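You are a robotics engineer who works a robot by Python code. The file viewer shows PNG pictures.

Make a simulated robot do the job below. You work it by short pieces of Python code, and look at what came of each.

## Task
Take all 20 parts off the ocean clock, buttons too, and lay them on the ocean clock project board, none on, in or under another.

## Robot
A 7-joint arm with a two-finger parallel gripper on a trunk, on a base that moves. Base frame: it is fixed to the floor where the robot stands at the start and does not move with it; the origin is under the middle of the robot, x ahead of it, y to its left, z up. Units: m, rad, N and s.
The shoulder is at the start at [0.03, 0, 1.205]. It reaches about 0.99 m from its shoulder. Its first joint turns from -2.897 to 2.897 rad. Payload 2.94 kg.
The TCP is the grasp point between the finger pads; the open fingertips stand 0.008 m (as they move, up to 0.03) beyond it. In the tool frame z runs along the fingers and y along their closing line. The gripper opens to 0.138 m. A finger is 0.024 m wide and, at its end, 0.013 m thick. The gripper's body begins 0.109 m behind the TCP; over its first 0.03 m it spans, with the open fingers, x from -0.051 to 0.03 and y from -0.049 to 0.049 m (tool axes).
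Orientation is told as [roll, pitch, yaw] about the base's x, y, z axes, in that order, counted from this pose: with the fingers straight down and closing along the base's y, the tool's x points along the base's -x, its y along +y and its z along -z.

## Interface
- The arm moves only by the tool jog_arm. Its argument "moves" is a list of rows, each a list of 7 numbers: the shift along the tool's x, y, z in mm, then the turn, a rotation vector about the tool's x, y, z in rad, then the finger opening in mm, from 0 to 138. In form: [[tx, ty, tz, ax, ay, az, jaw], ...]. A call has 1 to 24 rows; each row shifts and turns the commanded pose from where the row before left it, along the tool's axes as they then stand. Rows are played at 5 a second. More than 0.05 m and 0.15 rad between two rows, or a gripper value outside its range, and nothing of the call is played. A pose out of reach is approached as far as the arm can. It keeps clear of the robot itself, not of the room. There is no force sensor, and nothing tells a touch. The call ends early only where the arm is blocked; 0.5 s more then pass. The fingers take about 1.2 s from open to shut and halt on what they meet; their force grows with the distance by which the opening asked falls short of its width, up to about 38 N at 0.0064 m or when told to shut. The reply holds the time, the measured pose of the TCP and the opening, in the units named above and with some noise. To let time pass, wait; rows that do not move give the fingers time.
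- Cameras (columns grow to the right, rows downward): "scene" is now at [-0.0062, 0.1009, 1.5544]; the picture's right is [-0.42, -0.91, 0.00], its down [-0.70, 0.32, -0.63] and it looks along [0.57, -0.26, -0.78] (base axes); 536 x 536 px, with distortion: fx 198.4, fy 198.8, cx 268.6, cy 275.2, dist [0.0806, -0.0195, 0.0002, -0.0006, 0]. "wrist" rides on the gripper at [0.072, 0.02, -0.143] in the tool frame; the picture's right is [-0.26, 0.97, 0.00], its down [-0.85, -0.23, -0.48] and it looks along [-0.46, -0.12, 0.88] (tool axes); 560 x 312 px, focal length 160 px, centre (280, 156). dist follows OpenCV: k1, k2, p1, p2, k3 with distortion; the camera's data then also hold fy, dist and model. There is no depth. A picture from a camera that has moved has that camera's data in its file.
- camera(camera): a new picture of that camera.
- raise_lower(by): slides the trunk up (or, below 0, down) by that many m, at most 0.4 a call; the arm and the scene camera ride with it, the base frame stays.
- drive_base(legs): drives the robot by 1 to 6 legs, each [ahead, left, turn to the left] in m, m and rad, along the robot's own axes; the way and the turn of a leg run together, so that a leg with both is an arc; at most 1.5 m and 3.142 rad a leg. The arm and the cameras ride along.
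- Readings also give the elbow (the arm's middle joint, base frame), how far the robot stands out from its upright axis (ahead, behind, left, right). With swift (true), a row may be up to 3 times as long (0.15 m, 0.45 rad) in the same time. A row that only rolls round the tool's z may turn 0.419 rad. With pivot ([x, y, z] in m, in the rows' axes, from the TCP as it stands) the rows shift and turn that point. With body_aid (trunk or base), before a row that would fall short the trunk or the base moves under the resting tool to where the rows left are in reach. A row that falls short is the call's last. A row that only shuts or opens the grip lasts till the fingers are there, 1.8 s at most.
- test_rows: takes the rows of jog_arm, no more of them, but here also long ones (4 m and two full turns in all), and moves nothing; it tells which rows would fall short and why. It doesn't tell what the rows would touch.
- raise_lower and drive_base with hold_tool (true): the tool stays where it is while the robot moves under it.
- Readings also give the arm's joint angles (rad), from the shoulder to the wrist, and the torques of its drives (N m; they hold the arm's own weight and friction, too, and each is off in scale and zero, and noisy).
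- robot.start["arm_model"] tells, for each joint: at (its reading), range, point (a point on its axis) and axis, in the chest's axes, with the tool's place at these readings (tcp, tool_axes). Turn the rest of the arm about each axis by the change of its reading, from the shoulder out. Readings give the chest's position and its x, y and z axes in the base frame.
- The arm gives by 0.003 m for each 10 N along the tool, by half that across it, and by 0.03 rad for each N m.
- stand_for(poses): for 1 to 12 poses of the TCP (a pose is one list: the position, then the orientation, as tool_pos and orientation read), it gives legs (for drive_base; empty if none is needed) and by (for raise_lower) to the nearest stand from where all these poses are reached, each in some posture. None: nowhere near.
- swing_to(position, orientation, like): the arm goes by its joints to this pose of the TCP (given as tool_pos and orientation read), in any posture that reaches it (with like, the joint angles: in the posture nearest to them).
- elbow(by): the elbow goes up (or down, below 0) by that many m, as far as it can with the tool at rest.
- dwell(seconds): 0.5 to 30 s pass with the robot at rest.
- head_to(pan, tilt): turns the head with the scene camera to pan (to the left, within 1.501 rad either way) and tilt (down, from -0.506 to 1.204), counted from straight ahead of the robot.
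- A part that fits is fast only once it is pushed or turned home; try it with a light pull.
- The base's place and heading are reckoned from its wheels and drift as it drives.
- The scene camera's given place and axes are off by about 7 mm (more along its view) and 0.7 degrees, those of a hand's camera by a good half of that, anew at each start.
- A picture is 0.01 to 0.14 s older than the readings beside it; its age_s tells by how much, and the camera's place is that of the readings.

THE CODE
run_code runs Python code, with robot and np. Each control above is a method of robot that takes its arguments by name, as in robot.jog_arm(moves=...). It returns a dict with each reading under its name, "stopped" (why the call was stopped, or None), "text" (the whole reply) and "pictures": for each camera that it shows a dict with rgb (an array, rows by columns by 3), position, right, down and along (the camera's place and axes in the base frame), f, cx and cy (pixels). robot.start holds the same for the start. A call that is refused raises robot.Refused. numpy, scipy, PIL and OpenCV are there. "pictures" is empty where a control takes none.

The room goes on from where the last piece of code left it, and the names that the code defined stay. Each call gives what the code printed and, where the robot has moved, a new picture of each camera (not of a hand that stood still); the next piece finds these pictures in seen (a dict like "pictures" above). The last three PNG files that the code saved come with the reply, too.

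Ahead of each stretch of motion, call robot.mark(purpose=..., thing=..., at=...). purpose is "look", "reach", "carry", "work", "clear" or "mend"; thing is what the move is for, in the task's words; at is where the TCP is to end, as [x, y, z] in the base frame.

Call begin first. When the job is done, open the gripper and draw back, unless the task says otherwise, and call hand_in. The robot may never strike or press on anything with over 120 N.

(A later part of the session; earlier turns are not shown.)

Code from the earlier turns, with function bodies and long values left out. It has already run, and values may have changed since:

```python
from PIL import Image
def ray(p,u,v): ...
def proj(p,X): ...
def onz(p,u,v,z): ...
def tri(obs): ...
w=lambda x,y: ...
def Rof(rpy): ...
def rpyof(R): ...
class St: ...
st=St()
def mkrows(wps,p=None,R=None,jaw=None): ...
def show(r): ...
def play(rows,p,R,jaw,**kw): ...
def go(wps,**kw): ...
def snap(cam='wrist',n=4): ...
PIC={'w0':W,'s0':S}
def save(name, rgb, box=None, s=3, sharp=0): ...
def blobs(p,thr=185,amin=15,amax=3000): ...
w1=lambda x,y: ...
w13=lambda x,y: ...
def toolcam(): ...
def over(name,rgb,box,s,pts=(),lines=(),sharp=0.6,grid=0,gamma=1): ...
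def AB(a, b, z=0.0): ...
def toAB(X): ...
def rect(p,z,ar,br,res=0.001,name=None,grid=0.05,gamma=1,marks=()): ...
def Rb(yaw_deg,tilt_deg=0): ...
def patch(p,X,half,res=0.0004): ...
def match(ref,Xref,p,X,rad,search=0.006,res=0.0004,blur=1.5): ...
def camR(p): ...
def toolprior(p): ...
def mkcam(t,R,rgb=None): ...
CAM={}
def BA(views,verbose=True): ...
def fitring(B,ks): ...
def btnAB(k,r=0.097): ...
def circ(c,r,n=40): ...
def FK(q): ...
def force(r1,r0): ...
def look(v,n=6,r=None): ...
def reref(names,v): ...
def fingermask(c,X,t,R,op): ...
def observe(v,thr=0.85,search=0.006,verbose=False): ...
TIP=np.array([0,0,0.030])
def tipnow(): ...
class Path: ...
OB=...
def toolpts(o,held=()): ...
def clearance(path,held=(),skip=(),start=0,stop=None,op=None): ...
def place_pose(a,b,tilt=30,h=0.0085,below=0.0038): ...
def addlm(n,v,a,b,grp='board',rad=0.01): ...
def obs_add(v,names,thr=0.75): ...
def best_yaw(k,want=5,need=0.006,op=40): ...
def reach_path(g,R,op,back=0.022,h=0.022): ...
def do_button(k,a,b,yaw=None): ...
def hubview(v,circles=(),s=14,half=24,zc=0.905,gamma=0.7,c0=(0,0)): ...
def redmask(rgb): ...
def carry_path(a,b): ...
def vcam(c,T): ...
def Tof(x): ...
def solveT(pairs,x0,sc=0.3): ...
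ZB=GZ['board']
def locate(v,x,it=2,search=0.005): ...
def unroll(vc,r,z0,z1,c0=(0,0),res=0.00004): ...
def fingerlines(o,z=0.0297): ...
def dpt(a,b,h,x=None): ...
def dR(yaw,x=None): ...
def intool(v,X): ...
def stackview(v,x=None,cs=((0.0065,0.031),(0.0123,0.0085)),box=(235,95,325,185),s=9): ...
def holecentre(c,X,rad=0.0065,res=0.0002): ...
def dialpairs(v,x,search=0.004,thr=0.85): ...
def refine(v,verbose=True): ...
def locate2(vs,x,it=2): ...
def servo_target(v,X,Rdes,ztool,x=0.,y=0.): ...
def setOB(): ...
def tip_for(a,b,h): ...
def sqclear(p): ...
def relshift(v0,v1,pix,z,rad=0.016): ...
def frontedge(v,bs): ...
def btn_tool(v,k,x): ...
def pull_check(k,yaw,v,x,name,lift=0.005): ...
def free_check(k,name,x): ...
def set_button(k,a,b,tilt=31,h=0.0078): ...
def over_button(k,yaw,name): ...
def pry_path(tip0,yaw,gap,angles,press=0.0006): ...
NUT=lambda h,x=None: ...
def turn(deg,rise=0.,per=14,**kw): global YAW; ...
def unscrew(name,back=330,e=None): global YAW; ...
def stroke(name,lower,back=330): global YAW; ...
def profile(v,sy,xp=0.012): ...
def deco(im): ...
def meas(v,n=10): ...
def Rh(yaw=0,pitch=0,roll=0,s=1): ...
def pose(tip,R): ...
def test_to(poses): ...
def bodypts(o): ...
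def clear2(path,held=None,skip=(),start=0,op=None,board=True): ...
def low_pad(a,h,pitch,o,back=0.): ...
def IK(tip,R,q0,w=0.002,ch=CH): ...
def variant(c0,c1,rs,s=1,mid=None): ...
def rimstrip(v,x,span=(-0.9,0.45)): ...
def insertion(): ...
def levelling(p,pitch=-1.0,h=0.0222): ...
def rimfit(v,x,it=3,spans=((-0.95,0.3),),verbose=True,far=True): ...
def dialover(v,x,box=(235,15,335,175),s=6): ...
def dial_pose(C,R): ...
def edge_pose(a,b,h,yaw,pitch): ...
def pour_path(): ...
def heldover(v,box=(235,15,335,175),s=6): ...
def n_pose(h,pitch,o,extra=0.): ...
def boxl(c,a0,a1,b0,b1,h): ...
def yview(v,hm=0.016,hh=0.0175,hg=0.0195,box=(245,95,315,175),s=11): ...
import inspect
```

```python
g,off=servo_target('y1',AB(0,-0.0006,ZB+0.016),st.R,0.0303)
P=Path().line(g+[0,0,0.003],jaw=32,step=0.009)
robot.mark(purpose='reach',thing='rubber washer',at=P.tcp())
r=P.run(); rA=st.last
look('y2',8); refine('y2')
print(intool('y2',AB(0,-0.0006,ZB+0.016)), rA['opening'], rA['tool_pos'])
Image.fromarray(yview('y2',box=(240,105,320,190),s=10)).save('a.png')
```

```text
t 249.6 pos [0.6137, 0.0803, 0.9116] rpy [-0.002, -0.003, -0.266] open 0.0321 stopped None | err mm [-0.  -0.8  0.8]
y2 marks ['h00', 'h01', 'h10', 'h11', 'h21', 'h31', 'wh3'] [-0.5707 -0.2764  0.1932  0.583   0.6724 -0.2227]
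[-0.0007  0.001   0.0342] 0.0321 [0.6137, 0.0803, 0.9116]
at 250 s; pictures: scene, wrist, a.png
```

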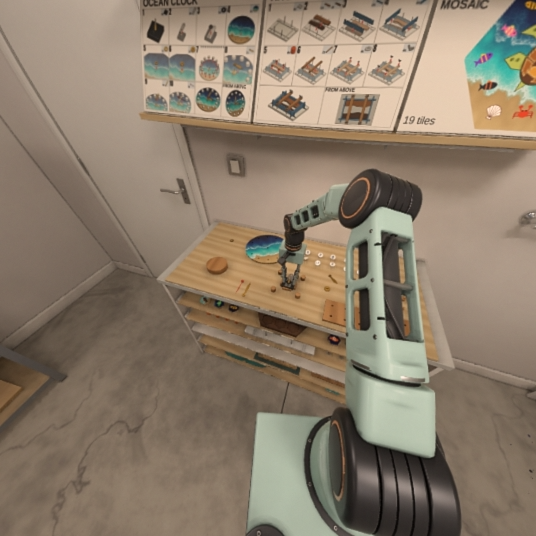

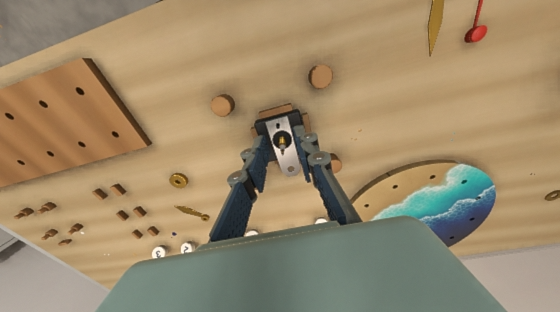

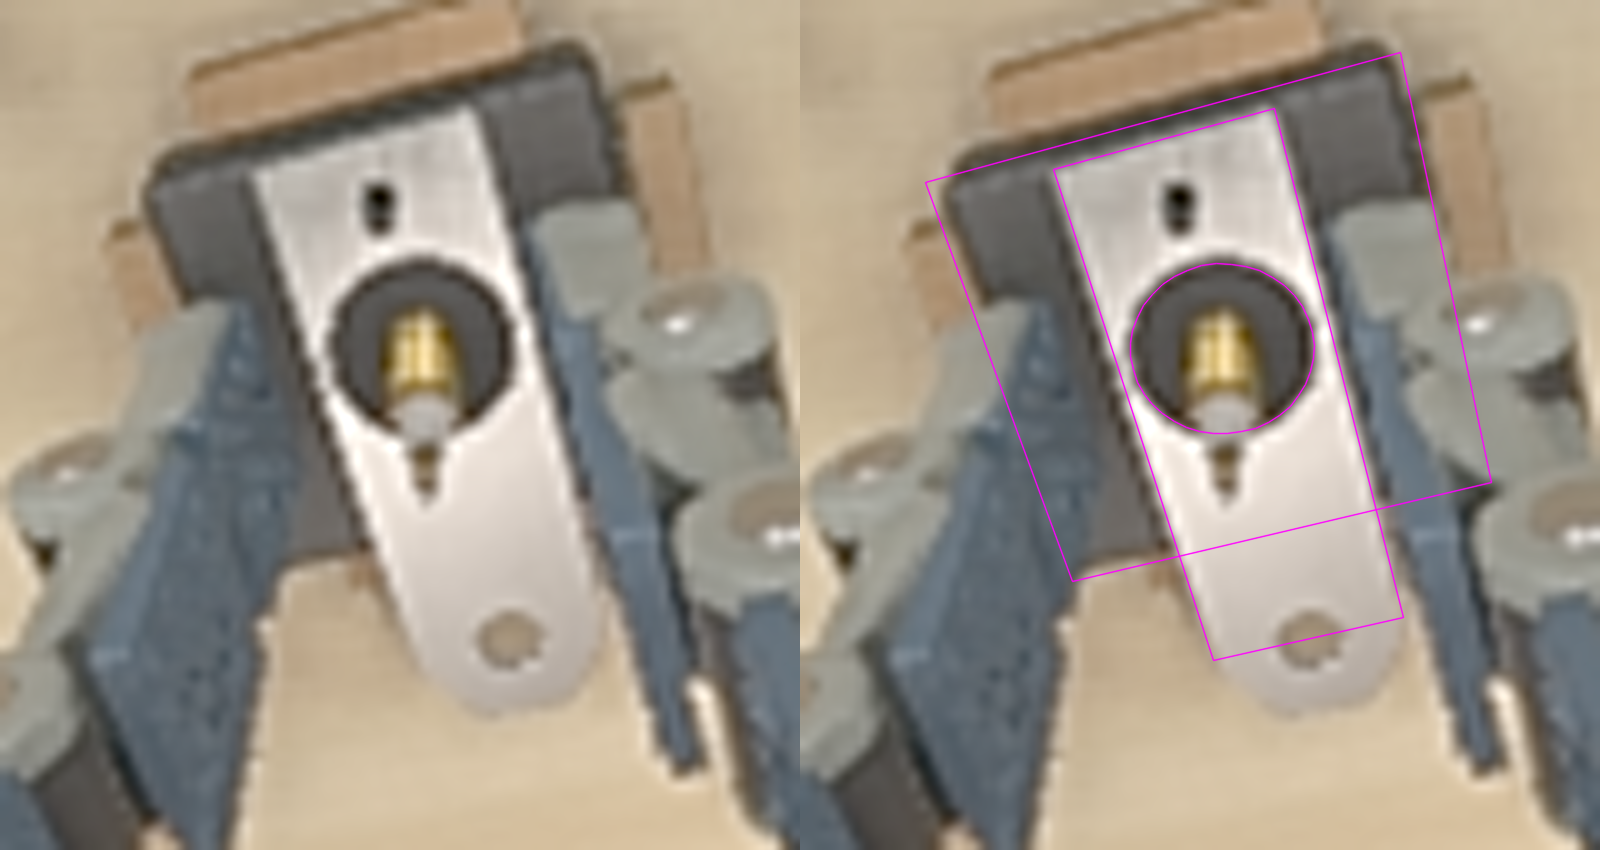

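```python
g,off=servo_target('y2',AB(0,-0.0006,ZB+0.016),st.R,0.0306)
print(g-tipnow(),off)
P=Path().line(g+off*np.array([0.6,0.6,1]))
robot.mark(purpose='reach',thing='rubber washer',at=P.tcp())
r=P.run(); rB=st.last
look('y3',8); refine('y3')
print(intool('y3',AB(0,-0.0006,ZB+0.016)), rB['opening'], rB['tool_pos'], force(rB,rA))
Image.fromarray(yview('y3',box=(240,105,320,190),s=10)).save('a.png')
```

```text
[ 0.      0.     -0.0027] [ 0.0011  0.0008 -0.0009]
t 250.2 pos [0.6129, 0.0801, 0.9073] rpy [-0.002, -0.001, -0.266] open 0.0321 stopped None | err mm [-1.4 -1.4  0.1]
y3 marks ['h00', 'h01', 'h10', 'h11', 'h21', 'h31', 'wh3'] [-0.2356 -0.1962  0.201  -0.1319  0.3125 -0.1201]
[-0.0011  0.0015  0.0303] 0.0321 [0.6129, 0.0801, 0.9073] [ 0.241   0.2584 -0.3714]
at 250 s; pictures: scene, wrist, a.png
```

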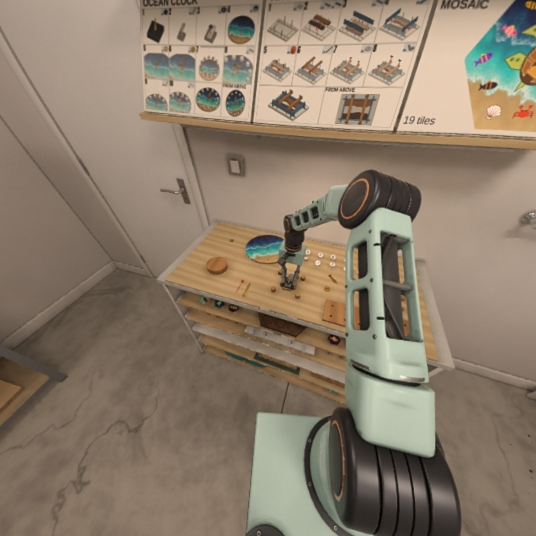

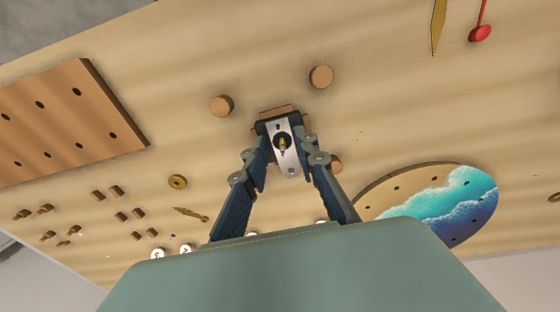

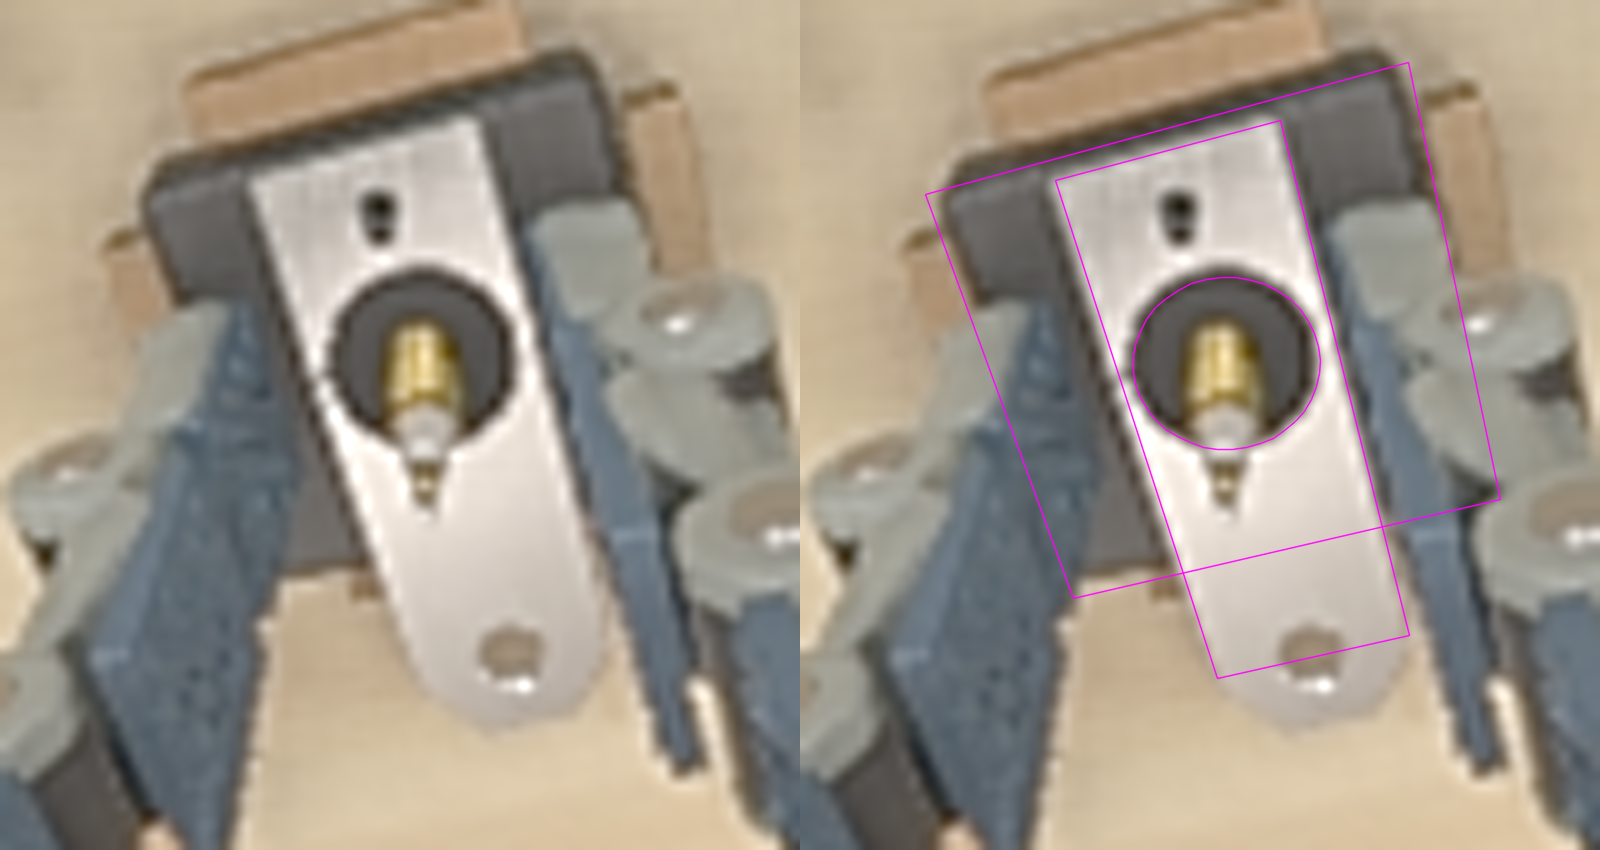

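```python
P=Path().line(d=st.R[:,1]*0.0012,jaw=26).grip(19)
robot.mark(purpose='reach',thing='rubber washer',at=P.tcp())
r=P.run(); rC=st.last
look('y4',8); refine('y4')
print(intool('y4',AB(0,-0.0006,ZB+0.016)), rC['opening'], rC['tool_pos'], force(rC,rA))
Image.fromarray(yview('y4',box=(240,105,320,190),s=10)).save('a.png')
```

```text
t 250.9 pos [0.614, 0.0809, 0.9101] rpy [-0.002, -0.003, -0.268] open 0.0191 stopped None | err mm [-0.7 -1.8  2.9]
y4 marks ['h00', 'h01', 'h10', 'h11', 'h21', 'h31', 'wh3'] [ 0.5522  0.0465 -0.3136  0.3055 -0.7889  1.0541]
[-0.0004  0.0001  0.0321] 0.0191 [0.614, 0.0809, 0.9101] [-0.0039 -0.1749 -2.2297]
at 251 s; pictures: scene, wrist, a.png
```

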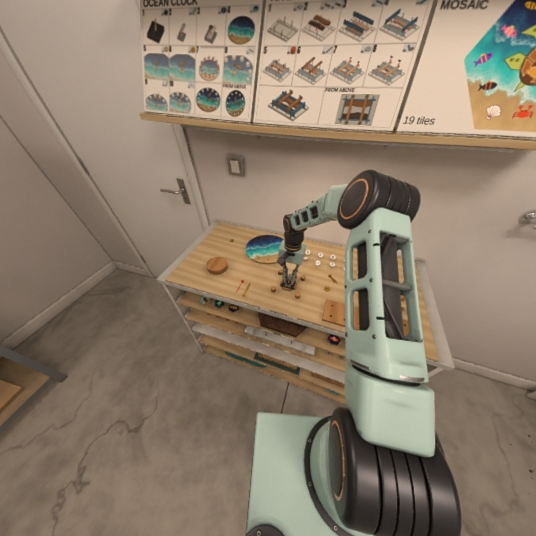

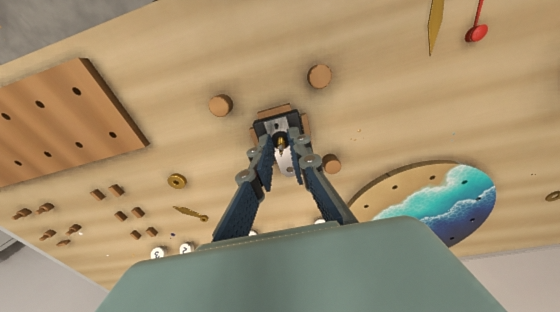

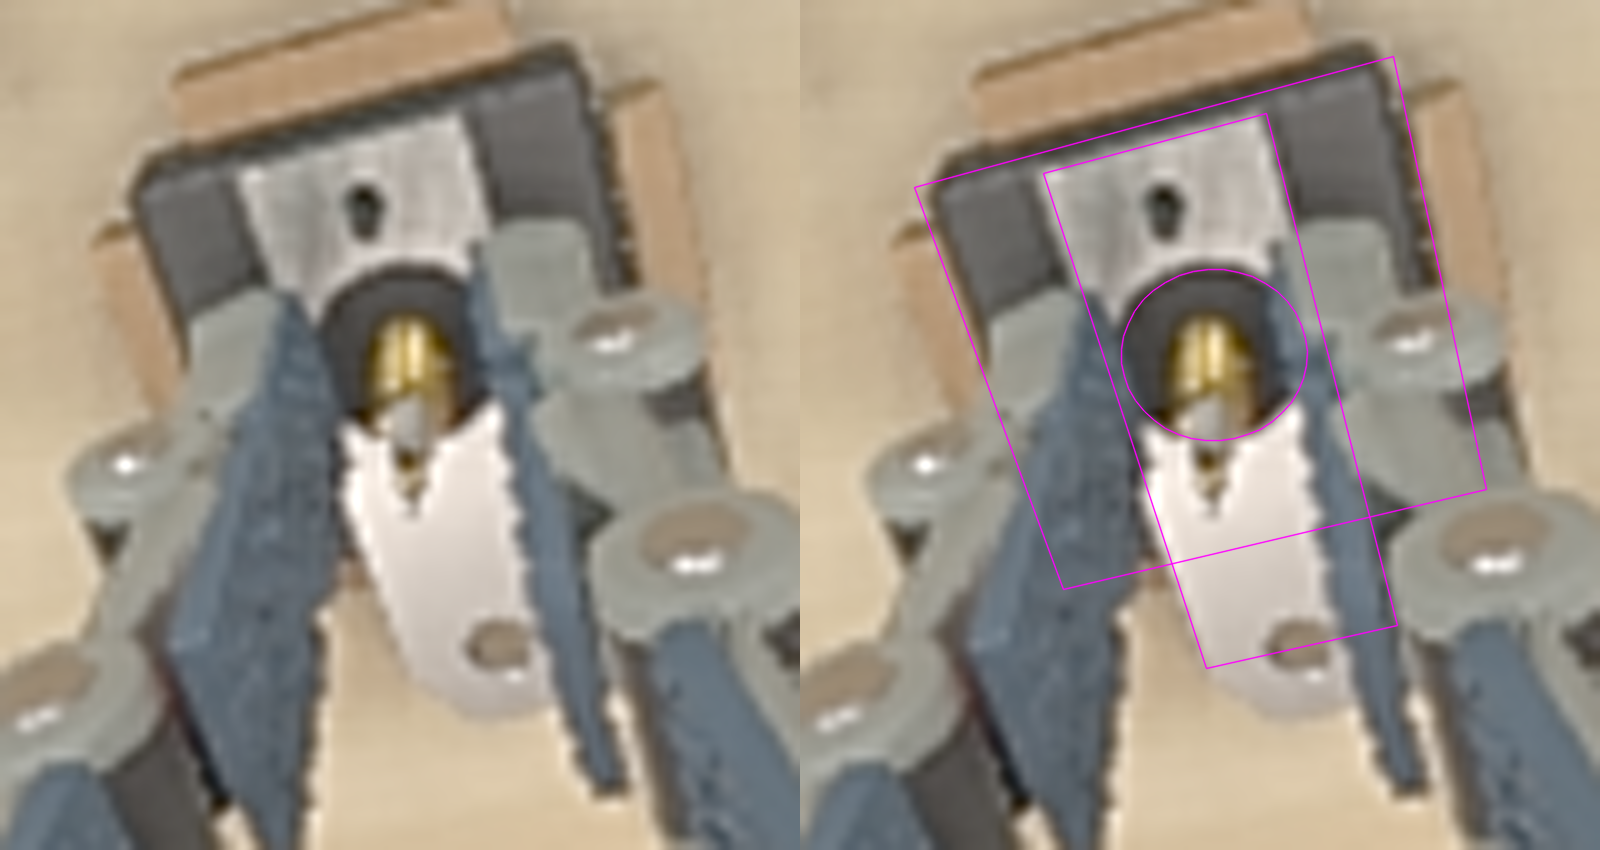

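```python
print([(k,round(p['tool'][2]*1000,1)) for k,p in PIC.items() if 'tool' in p])
look('y5',16); refine('y5')
over('a.png',CAM['y5']['rgb'],(245,115,320,175),18,gamma=0.5)
```

```text
[('w0', 137.8), ('w1', 137.8), ('w2', 41.9), ('w3', 41.9), ('w4', 25.2), ('w5', 25.2), ('w6', 25.2), ('w7', 42.2), ('g5', 25.1), ('r5', 39.7), ('g6', 25.7), ('r6', 39.9), ('g7', 25.7), ('r7', 39.9), ('g8', 25.6), ('r8', 40.1), ('g9', 25.0), ('r9', 40.0), ('g10', 25.3), ('r10', 39.6), ('g11', 25.3), ('r11', 39.8), ('g1', 24.8), ('r1', 39.6), ('g2', 25.1), ('r2', 39.9), ('m0', 15.5), ('h1', 28.3), ('h2', 28.3), ('h3', 13.3), ('h4', 13.3), ('h5', 13.3), ('h6', 26.0), ('h7', 26.0), ('h8', 26.0), ('h9', 13.2), ('h10', 26.0), ('h11', 25.2), ('h12', 25.2), ('h13', 13.3), ('k1', 13.3), ('k2', 13.3), ('k3', 13.3), ('k4', 13.3), ('k5', 13.3), ('k6', 13.3), ('k7', 26.4), ('k8', 39.8), ('n12a', 39.8), ('n12b', 25.5), ('n12c', 25.5), ('r12', 40.2), ('n3', 40.2), ('n3a', 40.2), ('n3b', 25.7), ('n3c', 25.7), ('n3d', 25.2), ('n3e', 25.2), ('r3', 40.0), ('n2', 40.0), ('n2a', 40.0), ('n2d', 25.6), ('n2e', 25.6), ('u0', 39.9), ('u1', 39.9), ('u2', 24.8), ('u3', 24.8), ('u4', 24.8), ('u5a', 35.7), ('u5b', 23.0), ('u6a', 36.5), ('u6b', 25.1), ('u7a', 35.7), ('u7b', 24.8), ('u8', 24.8), ('u9', 24.8), ('u10', 35.7), ('v0', 33.4), ('v1', 33.4), ('v2', 15.8), ('v3', 26.5), ('v4', 18.2), ('v5', 20.7), ('v6', 25.7), ('v7', 20.7), ('v8', 17.6), ('x0', 17.6), ('x1', 17.6), ('x2', 10.2), ('x3', 10.2), ('x4', 10.2), ('x5', 10.2), ('x6', 10.2), ('x7', 36.5), ('x8', 36.5), ('y0', 40.5), ('y1', 40.5), ('y2', 32.1), ('y3', 32.1), ('y4', 19.1)]
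y5 marks ['h00', 'h01', 'h10', 'h11', 'h21', 'h31', 'wh3'] [ 0.5491  0.0475 -0.3139  0.3114 -0.7867  1.0685]
at 251 s; pictures: a.png
```

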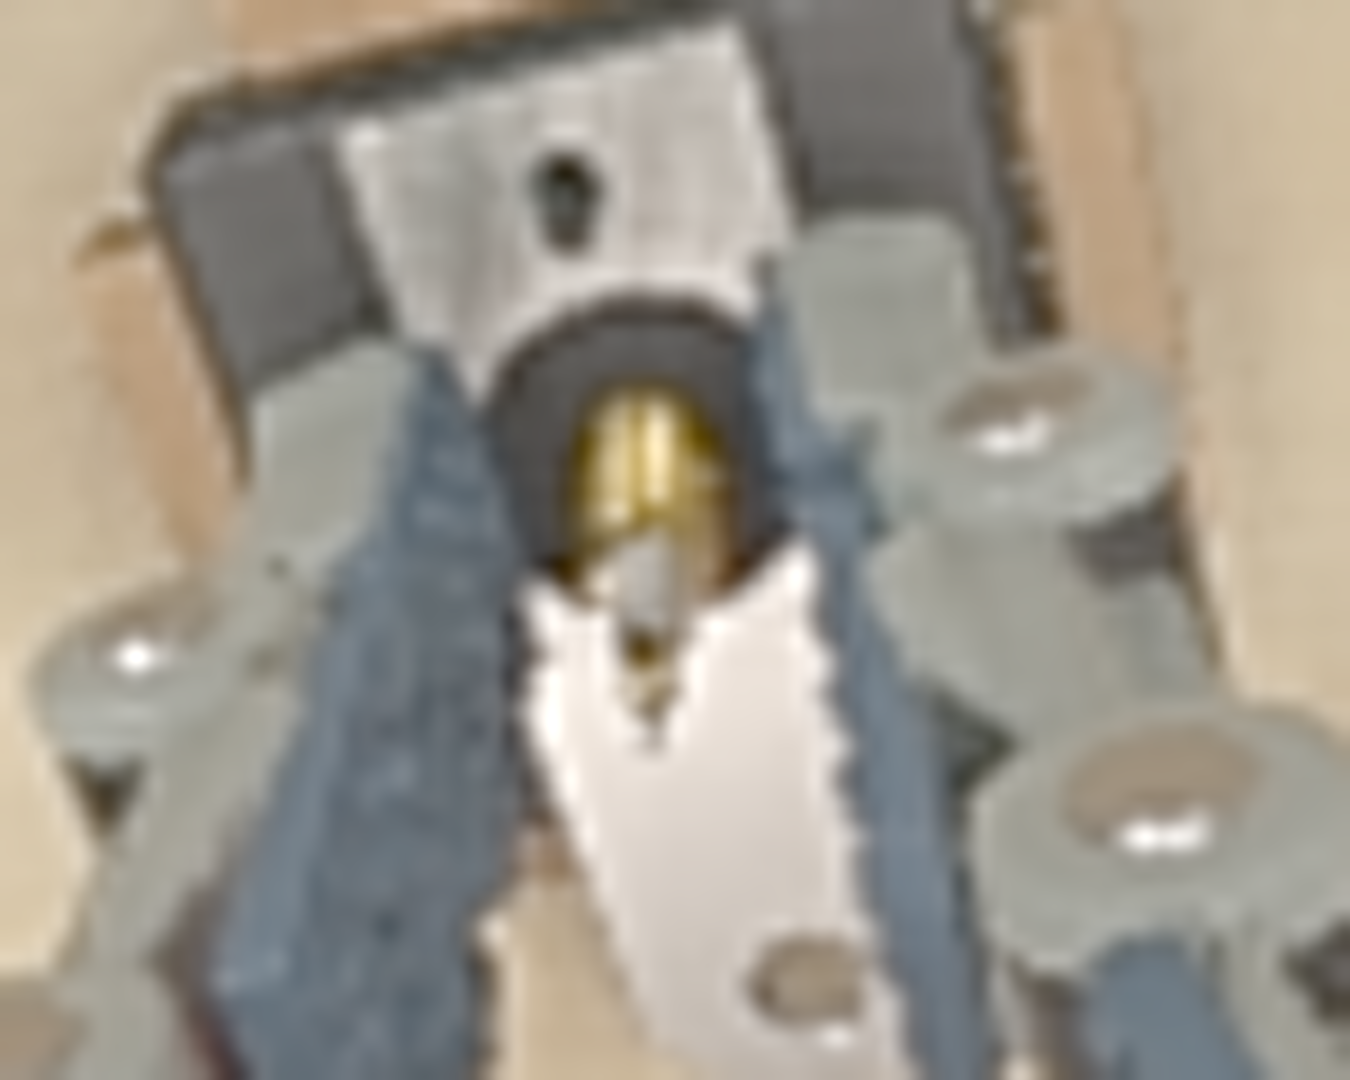

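```python
P=Path().grip(15.5)
r=P.run(); rD=st.last
look('y6',12); refine('y6')
print(intool('y6',AB(0,-0.0006,ZB+0.016)), rD['opening'], rD['tool_pos'], force(rD,rA))
over('a.png',CAM['y6']['rgb'],(245,115,320,175),18,gamma=0.5)
```

```text
t 251.5 pos [0.6142, 0.081, 0.9096] rpy [-0.001, -0.003, -0.268] open 0.0136 stopped None | err mm [-0.5 -1.7  2.4]
y6 marks ['h00', 'h01', 'h10', 'h11', 'h21', 'h31', 'wh3'] [ 0.5799  0.0341 -0.2958  0.0418 -0.9092  0.904 ]
[-0.0002  0.      0.0317] 0.0136 [0.6142, 0.081, 0.9096] [-0.3532  0.0801 -2.8509]
at 252 s; pictures: scene, wrist, a.png
```

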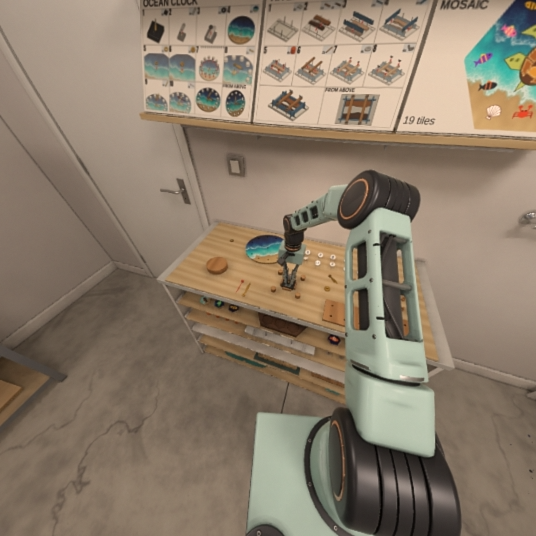

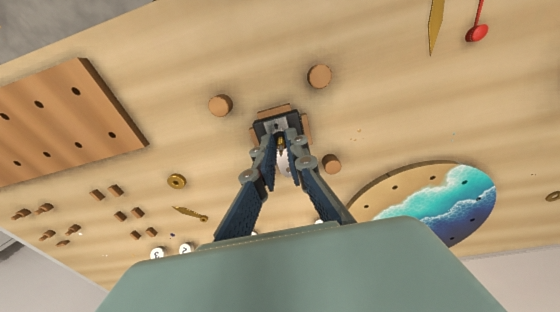

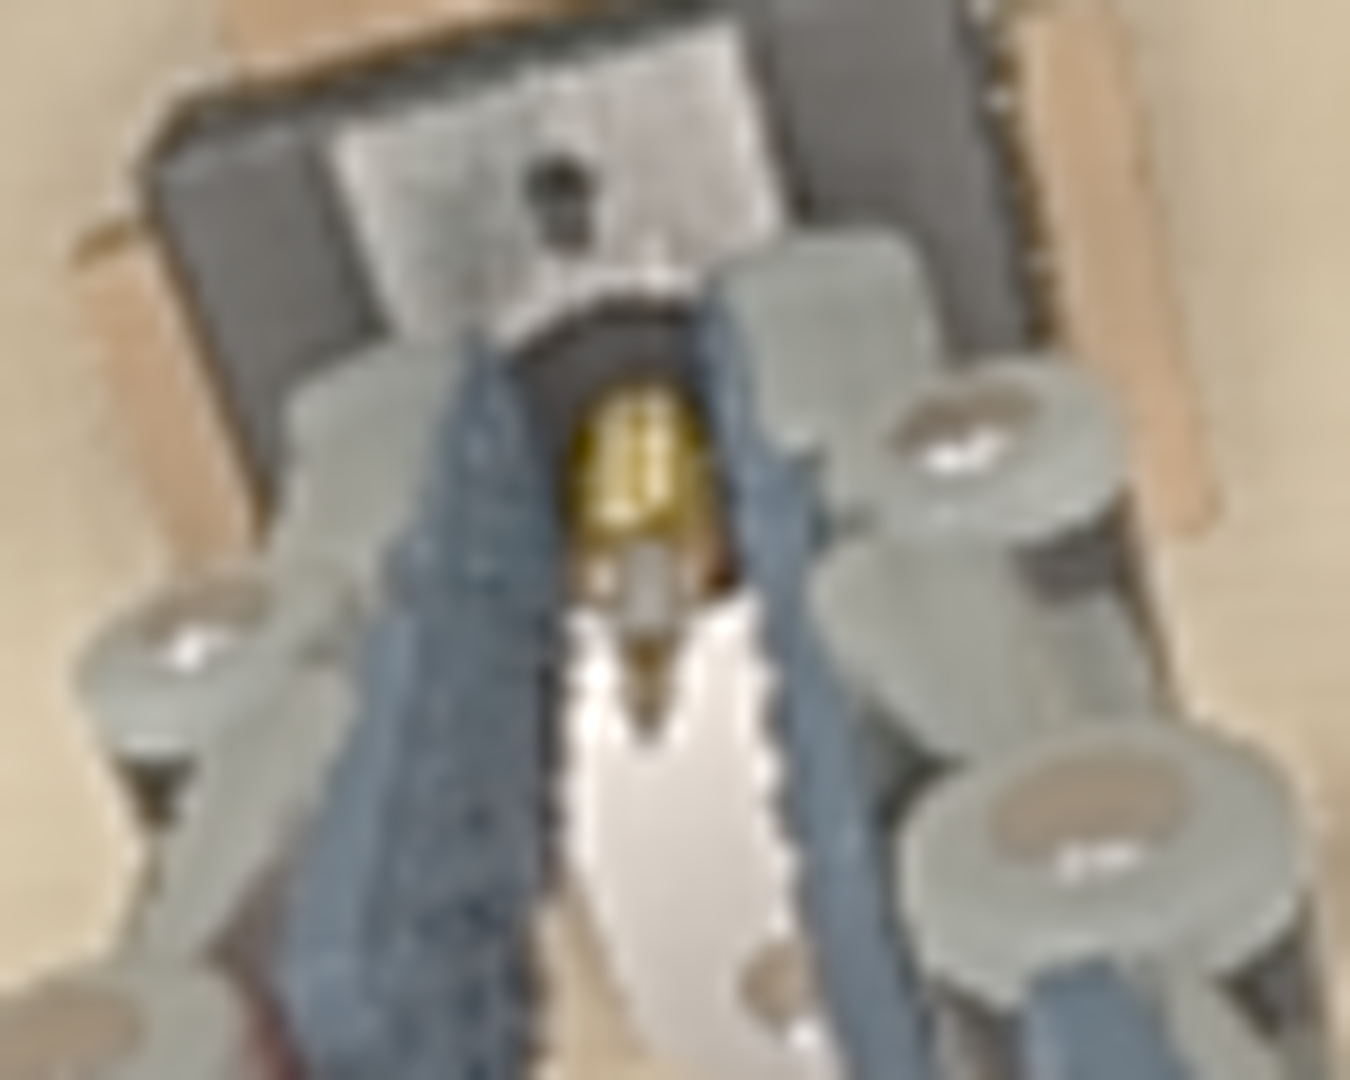

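```python
P=Path().line(d=[0,0,0.005],jaw=24).line(d=[0,0,0.001],jaw=37)
q=AB(0.0435,-0.0005+0.0012,ZB+0.019)
P.arc(q,Rb(0),37,c0=(0,0,0.002),c1=(0,0,0.006),step=0.018)
print(np.round(P.rows(),2)); print(P.test())
robot.mark(purpose='reach',thing='hanger',at=P.tcp())
r=P.run(); rA=st.last
look('z0',10); refine('z0')
print(intool('z0',AB(0.043,-0.0005,ZB+0.016)), rA['opening'], rA['tool_pos'])
Image.fromarray(yview('z0',box=(225,70,325,180),s=8)).save('a.png')
```

```text
[[ -0.    -0.    -5.     0.     0.     0.    24.  ]
 [ -0.    -0.    -1.     0.     0.     0.    37.  ]
 [ -7.7   -0.09  -1.34  -0.    -0.    -0.    37.  ]
 [-14.29  -0.17  -0.31  -0.    -0.    -0.    37.  ]
 [-14.24  -0.17   1.1   -0.    -0.    -0.    37.  ]
 [ -6.78  -0.08   3.24  -0.    -0.    -0.    37.  ]]
every row is in reach
t 253.3 pos [0.654, 0.0708, 0.9116] rpy [0.001, -0.002, -0.267] open 0.0369 stopped None | err mm [-2.   0.1  1.1]
z0 marks ['h00', 'h01', 'h11', 'wh3'] [ 0.327  -0.4809  0.0664 -0.4862 -0.2191  0.745 ]
[-0.0009 -0.0005  0.0347] 0.0369 [0.654, 0.0708, 0.9116]
at 253 s; pictures: scene, wrist, a.png
```

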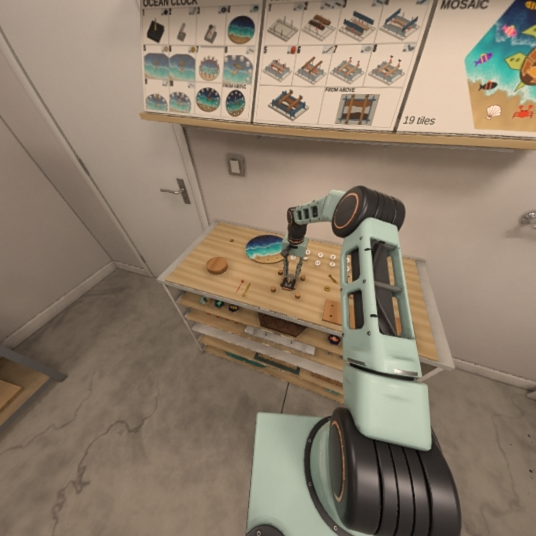

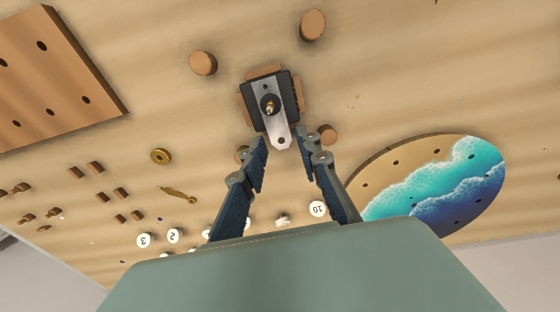

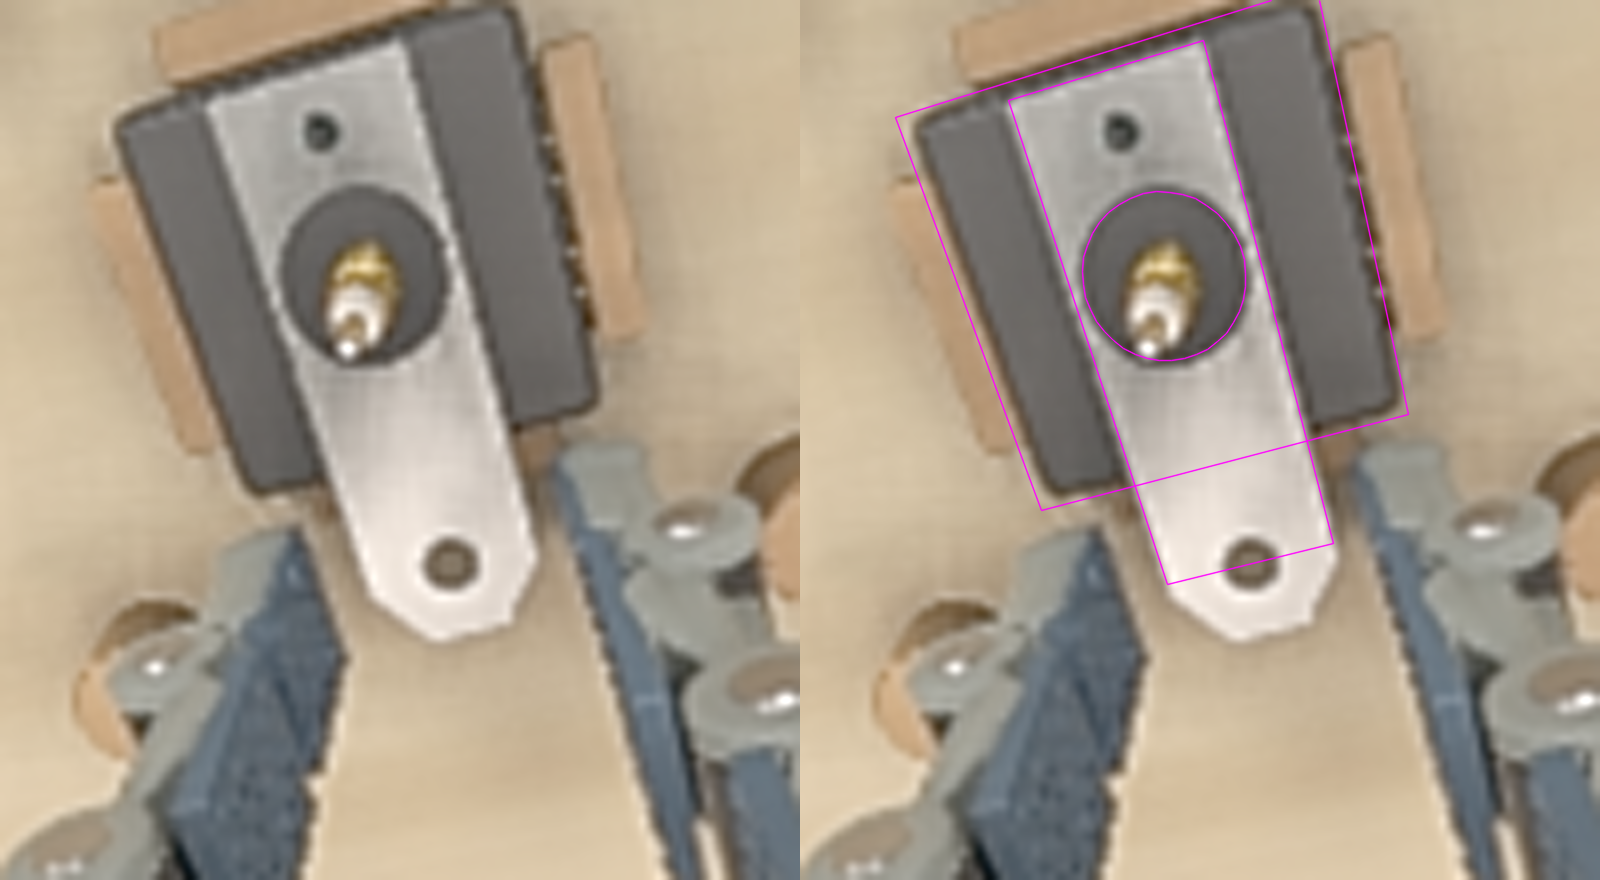

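```python
q=AB(0.0432,-0.0005+0.0009,ZB+0.0117)
P=Path().line(q,jaw=34,step=0.004)
robot.mark(purpose='reach',thing='hanger',at=P.tcp())
r=P.run(); rB=st.last
look('z1',10); refine('z1')
v=intool('z1',AB(0.043,-0.0005,ZB+0.016)); print(v, rB['opening'], rB['tool_pos'], force(rB,rA))
im1=yview('z1',box=(225,70,325,180),s=8)[:,:800]
if abs(v[1])<0.0013 and 0.0245<v[2]<0.0275:
    r=Path().grip(20.5).run(); rC=st.last
    look('z2',10); refine('z2')
    print(intool('z2',AB(0.043,-0.0005,ZB+0.016)), rC['opening'], rC['tool_pos'], force(rC,rB))
    im1=np.hstack([im1,yview('z2',box=(225,70,325,180),s=8)[:,:800]])
Image.fromarray(im1).save('a.png')
```

```text
t 254.4 pos [0.6541, 0.0699, 0.9044] rpy [0.0, -0.002, -0.267] open 0.0337 stopped None | err mm [-1.5 -0.6  1.2]
z1 marks ['h00', 'h01', 'h11', 'wh3'] [ 0.4171  0.0978 -0.18   -0.0826 -0.589   0.9454]
[-0.0008  0.0006  0.0268] 0.0337 [0.6541, 0.0699, 0.9044] [-0.0793 -0.1456  0.3424]
t 255.9 pos [0.6541, 0.0699, 0.9043] rpy [0.0, -0.002, -0.267] open 0.026 stopped None | err mm [-1.5 -0.6  1.1]
z2 marks ['h00', 'h01', 'h11', 'wh3'] [ 0.4402  0.081  -0.1708 -0.2086 -0.6029  0.848 ]
[-0.0008  0.0006  0.0267] 0.026 [0.6541, 0.0699, 0.9043] [ 0.8831  0.2911 -2.7234]
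at 256 s; pictures: scene, wrist, a.png
```

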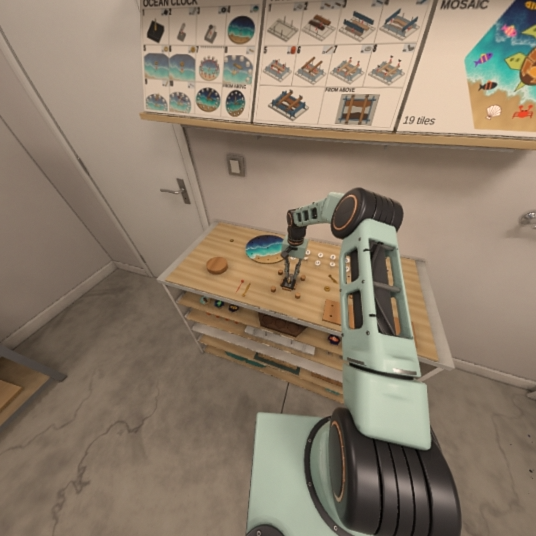

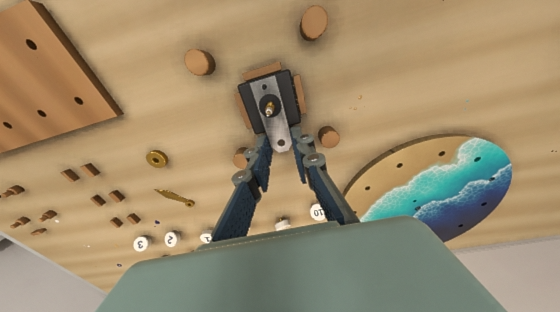

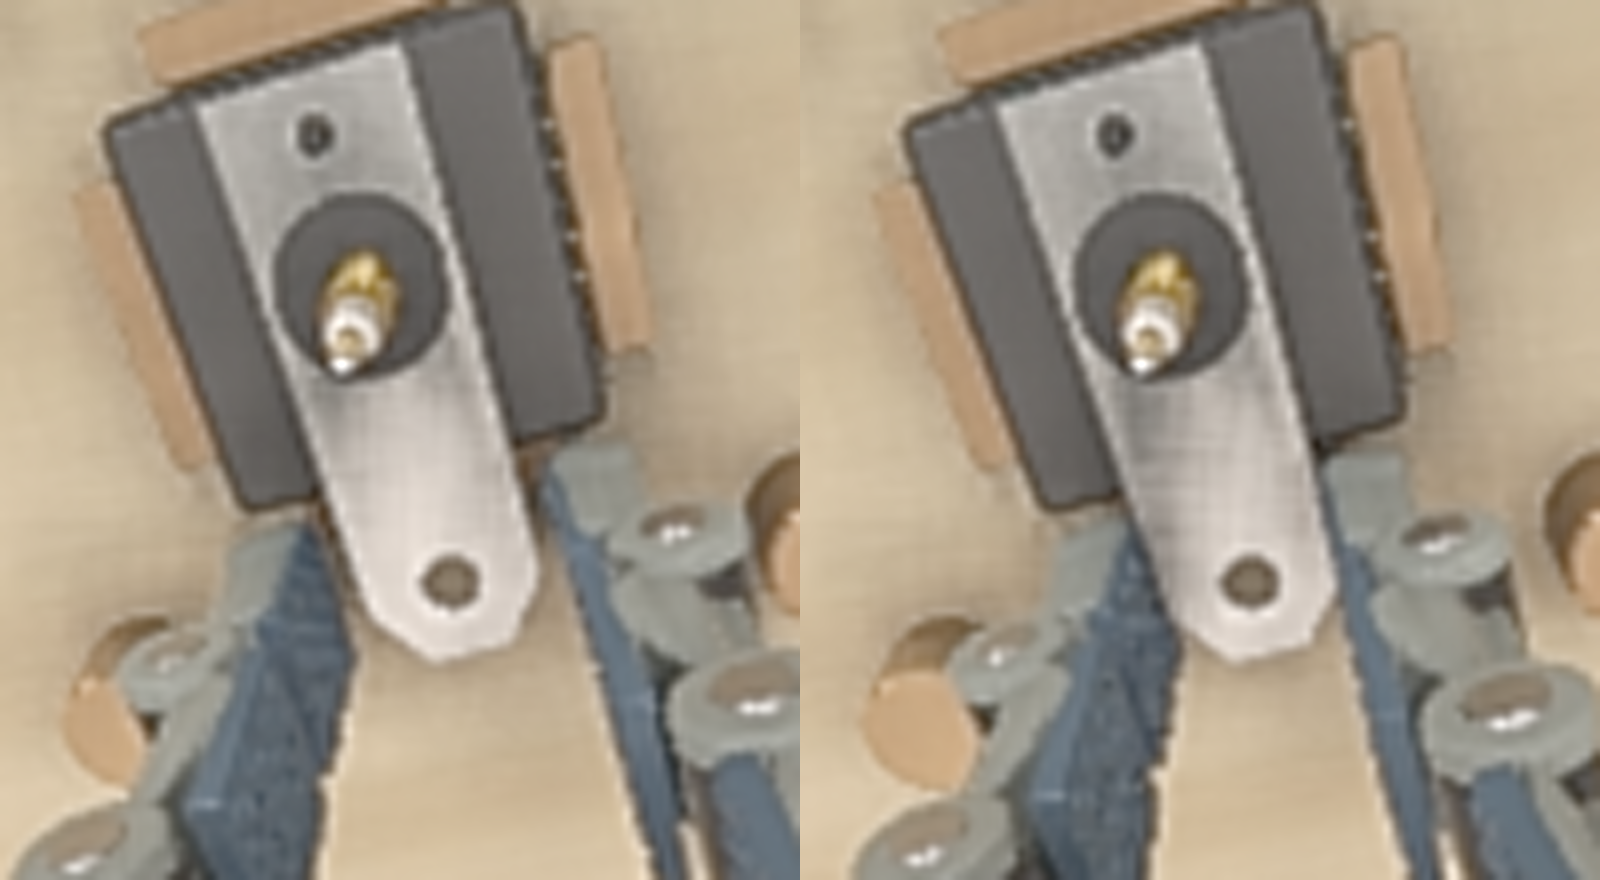

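```python
P=Path().line(d=[0,0,0.008],step=0.003)
robot.mark(purpose='work',thing='hanger with the rubber washer',at=P.tcp())
r=P.run(); rD=st.last
look('z3',10); refine('z3')
print(intool('z3',AB(0.043,-0.0005,ZB+0.016)), rD['opening'], rD['tool_pos'], force(rD,rB))
Image.fromarray(np.hstack([yview(v,hm=0.016,box=(225,62,325,172),s=8)[:,800:] for v in('z2','z3')])).save('a.png')
```

```text
t 256.8 pos [0.6549, 0.0702, 0.912] rpy [0.0, -0.002, -0.267] open 0.026 stopped None | err mm [-0.7 -0.3  0.8]
z3 marks ['h00', 'h01', 'h11', 'wh3'] [ 0.0467  0.0425 -0.1239 -0.3093 -0.5337 -0.1507]
[-0.0009  0.0001  0.0342] 0.026 [0.6549, 0.0702, 0.912] [0.299  0.1702 0.1436]
at 257 s; pictures: scene, wrist, a.png
```

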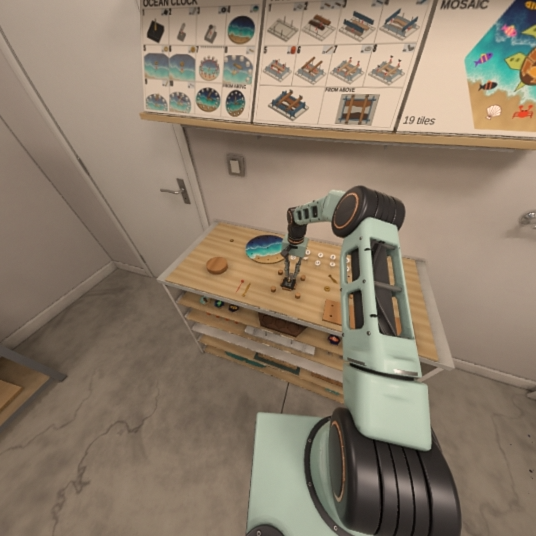

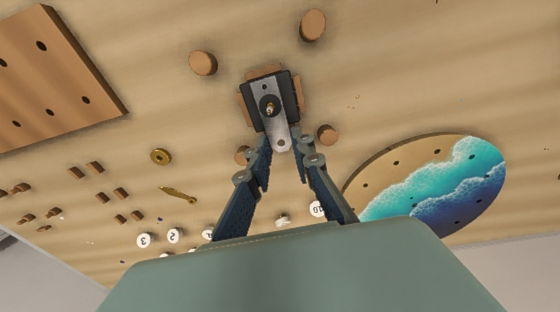

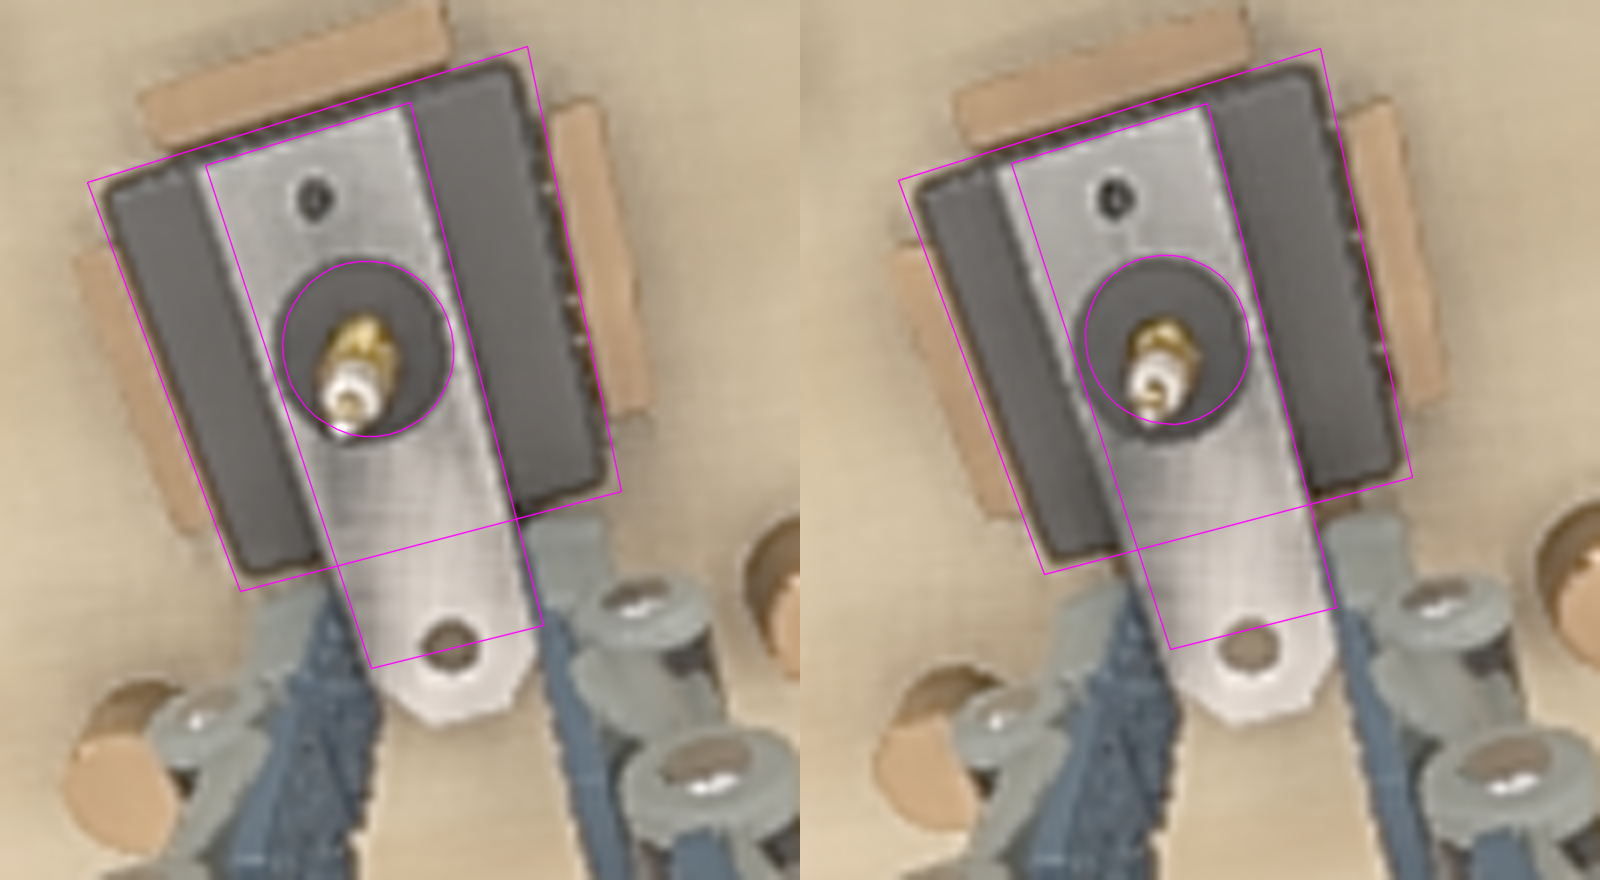

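```python
P=Path().line(d=[0,0,0.015],step=0.005).line(d=[0,0,0.03],step=0.01)
robot.mark(purpose='work',thing='hanger with the rubber washer',at=P.tcp())
r=P.run(); rD=st.last
look('z4',10); refine('z4')
print(intool('z4',AB(0.043,-0.0005,ZB+0.016)), rD['opening'], rD['tool_pos'], force(rD,rB))
Image.fromarray(yview('z4',hm=0.016,box=(225,62,325,172),s=8)).save('a.png')
cs=snap('scene',6)
print(type(cs), cs.keys() if hasattr(cs,'keys') else '')
print(OB)
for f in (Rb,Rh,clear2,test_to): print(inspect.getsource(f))
```

```text
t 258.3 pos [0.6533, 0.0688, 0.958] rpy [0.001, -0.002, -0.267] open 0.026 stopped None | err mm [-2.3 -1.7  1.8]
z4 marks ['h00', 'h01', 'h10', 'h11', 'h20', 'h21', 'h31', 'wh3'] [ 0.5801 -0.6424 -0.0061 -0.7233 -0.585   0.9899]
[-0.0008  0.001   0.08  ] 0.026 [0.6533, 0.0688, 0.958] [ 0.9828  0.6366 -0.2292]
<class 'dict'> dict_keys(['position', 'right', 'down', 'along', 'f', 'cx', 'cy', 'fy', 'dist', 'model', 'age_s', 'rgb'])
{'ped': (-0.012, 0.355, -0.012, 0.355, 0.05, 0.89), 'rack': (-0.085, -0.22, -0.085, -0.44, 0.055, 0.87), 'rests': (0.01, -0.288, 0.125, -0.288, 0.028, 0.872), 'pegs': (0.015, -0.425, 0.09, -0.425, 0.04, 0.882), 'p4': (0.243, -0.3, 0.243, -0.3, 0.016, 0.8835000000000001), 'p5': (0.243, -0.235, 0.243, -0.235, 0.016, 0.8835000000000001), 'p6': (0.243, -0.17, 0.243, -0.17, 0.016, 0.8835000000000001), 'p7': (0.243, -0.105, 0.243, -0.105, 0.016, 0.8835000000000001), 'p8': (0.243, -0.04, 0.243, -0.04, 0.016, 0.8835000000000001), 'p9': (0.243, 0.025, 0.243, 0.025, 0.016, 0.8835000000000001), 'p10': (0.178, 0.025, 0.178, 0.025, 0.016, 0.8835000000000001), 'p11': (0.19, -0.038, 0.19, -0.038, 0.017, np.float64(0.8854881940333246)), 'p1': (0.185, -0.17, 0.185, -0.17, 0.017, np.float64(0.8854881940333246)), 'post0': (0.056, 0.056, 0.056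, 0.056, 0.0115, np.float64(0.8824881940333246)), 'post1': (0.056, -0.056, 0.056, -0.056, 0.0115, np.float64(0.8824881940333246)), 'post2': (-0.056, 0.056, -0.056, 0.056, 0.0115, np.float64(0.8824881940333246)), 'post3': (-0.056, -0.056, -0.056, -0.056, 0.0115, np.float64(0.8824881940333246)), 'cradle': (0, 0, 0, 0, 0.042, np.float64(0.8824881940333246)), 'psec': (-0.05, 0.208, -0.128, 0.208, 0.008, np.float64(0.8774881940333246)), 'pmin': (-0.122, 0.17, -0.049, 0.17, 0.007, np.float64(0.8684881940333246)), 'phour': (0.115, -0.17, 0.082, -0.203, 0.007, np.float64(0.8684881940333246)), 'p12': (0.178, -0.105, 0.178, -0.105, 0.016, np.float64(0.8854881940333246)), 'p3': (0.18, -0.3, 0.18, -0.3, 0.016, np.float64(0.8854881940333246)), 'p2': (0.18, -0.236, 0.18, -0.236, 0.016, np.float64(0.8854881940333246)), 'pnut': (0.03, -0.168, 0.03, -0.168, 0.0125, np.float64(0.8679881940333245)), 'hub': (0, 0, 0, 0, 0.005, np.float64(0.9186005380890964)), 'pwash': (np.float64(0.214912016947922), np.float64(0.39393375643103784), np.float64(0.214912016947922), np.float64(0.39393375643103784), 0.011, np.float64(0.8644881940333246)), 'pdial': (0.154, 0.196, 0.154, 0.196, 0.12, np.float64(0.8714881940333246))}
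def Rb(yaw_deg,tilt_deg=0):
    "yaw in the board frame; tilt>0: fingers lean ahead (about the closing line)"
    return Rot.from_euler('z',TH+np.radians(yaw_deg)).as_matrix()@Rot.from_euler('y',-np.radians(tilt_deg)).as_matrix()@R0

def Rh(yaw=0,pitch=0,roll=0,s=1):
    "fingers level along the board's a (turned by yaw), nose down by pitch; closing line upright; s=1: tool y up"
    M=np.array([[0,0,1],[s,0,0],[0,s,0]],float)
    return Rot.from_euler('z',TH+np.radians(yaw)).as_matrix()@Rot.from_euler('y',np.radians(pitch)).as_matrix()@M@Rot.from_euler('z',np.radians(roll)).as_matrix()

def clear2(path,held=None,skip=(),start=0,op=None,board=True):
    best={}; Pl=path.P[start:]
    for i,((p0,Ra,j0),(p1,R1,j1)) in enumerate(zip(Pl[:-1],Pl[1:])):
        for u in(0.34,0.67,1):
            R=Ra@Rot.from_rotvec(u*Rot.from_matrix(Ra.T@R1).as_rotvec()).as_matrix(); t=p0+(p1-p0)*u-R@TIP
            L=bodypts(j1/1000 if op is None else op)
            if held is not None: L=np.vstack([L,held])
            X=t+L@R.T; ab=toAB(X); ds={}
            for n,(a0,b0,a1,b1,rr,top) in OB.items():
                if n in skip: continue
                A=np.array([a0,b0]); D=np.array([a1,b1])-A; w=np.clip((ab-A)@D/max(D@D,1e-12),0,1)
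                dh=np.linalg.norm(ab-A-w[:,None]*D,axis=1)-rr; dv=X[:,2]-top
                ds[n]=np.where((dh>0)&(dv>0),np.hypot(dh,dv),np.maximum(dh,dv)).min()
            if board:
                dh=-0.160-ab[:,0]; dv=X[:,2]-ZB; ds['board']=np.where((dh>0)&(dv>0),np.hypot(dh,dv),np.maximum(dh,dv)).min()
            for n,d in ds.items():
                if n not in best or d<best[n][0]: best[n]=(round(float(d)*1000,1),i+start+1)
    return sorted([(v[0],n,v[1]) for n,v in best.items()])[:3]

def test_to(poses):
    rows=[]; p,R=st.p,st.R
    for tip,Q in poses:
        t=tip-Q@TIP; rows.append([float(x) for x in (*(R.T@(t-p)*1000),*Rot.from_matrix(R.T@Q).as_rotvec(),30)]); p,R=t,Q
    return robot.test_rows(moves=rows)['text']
at 258 s; pictures: scene, wrist, a.png
```

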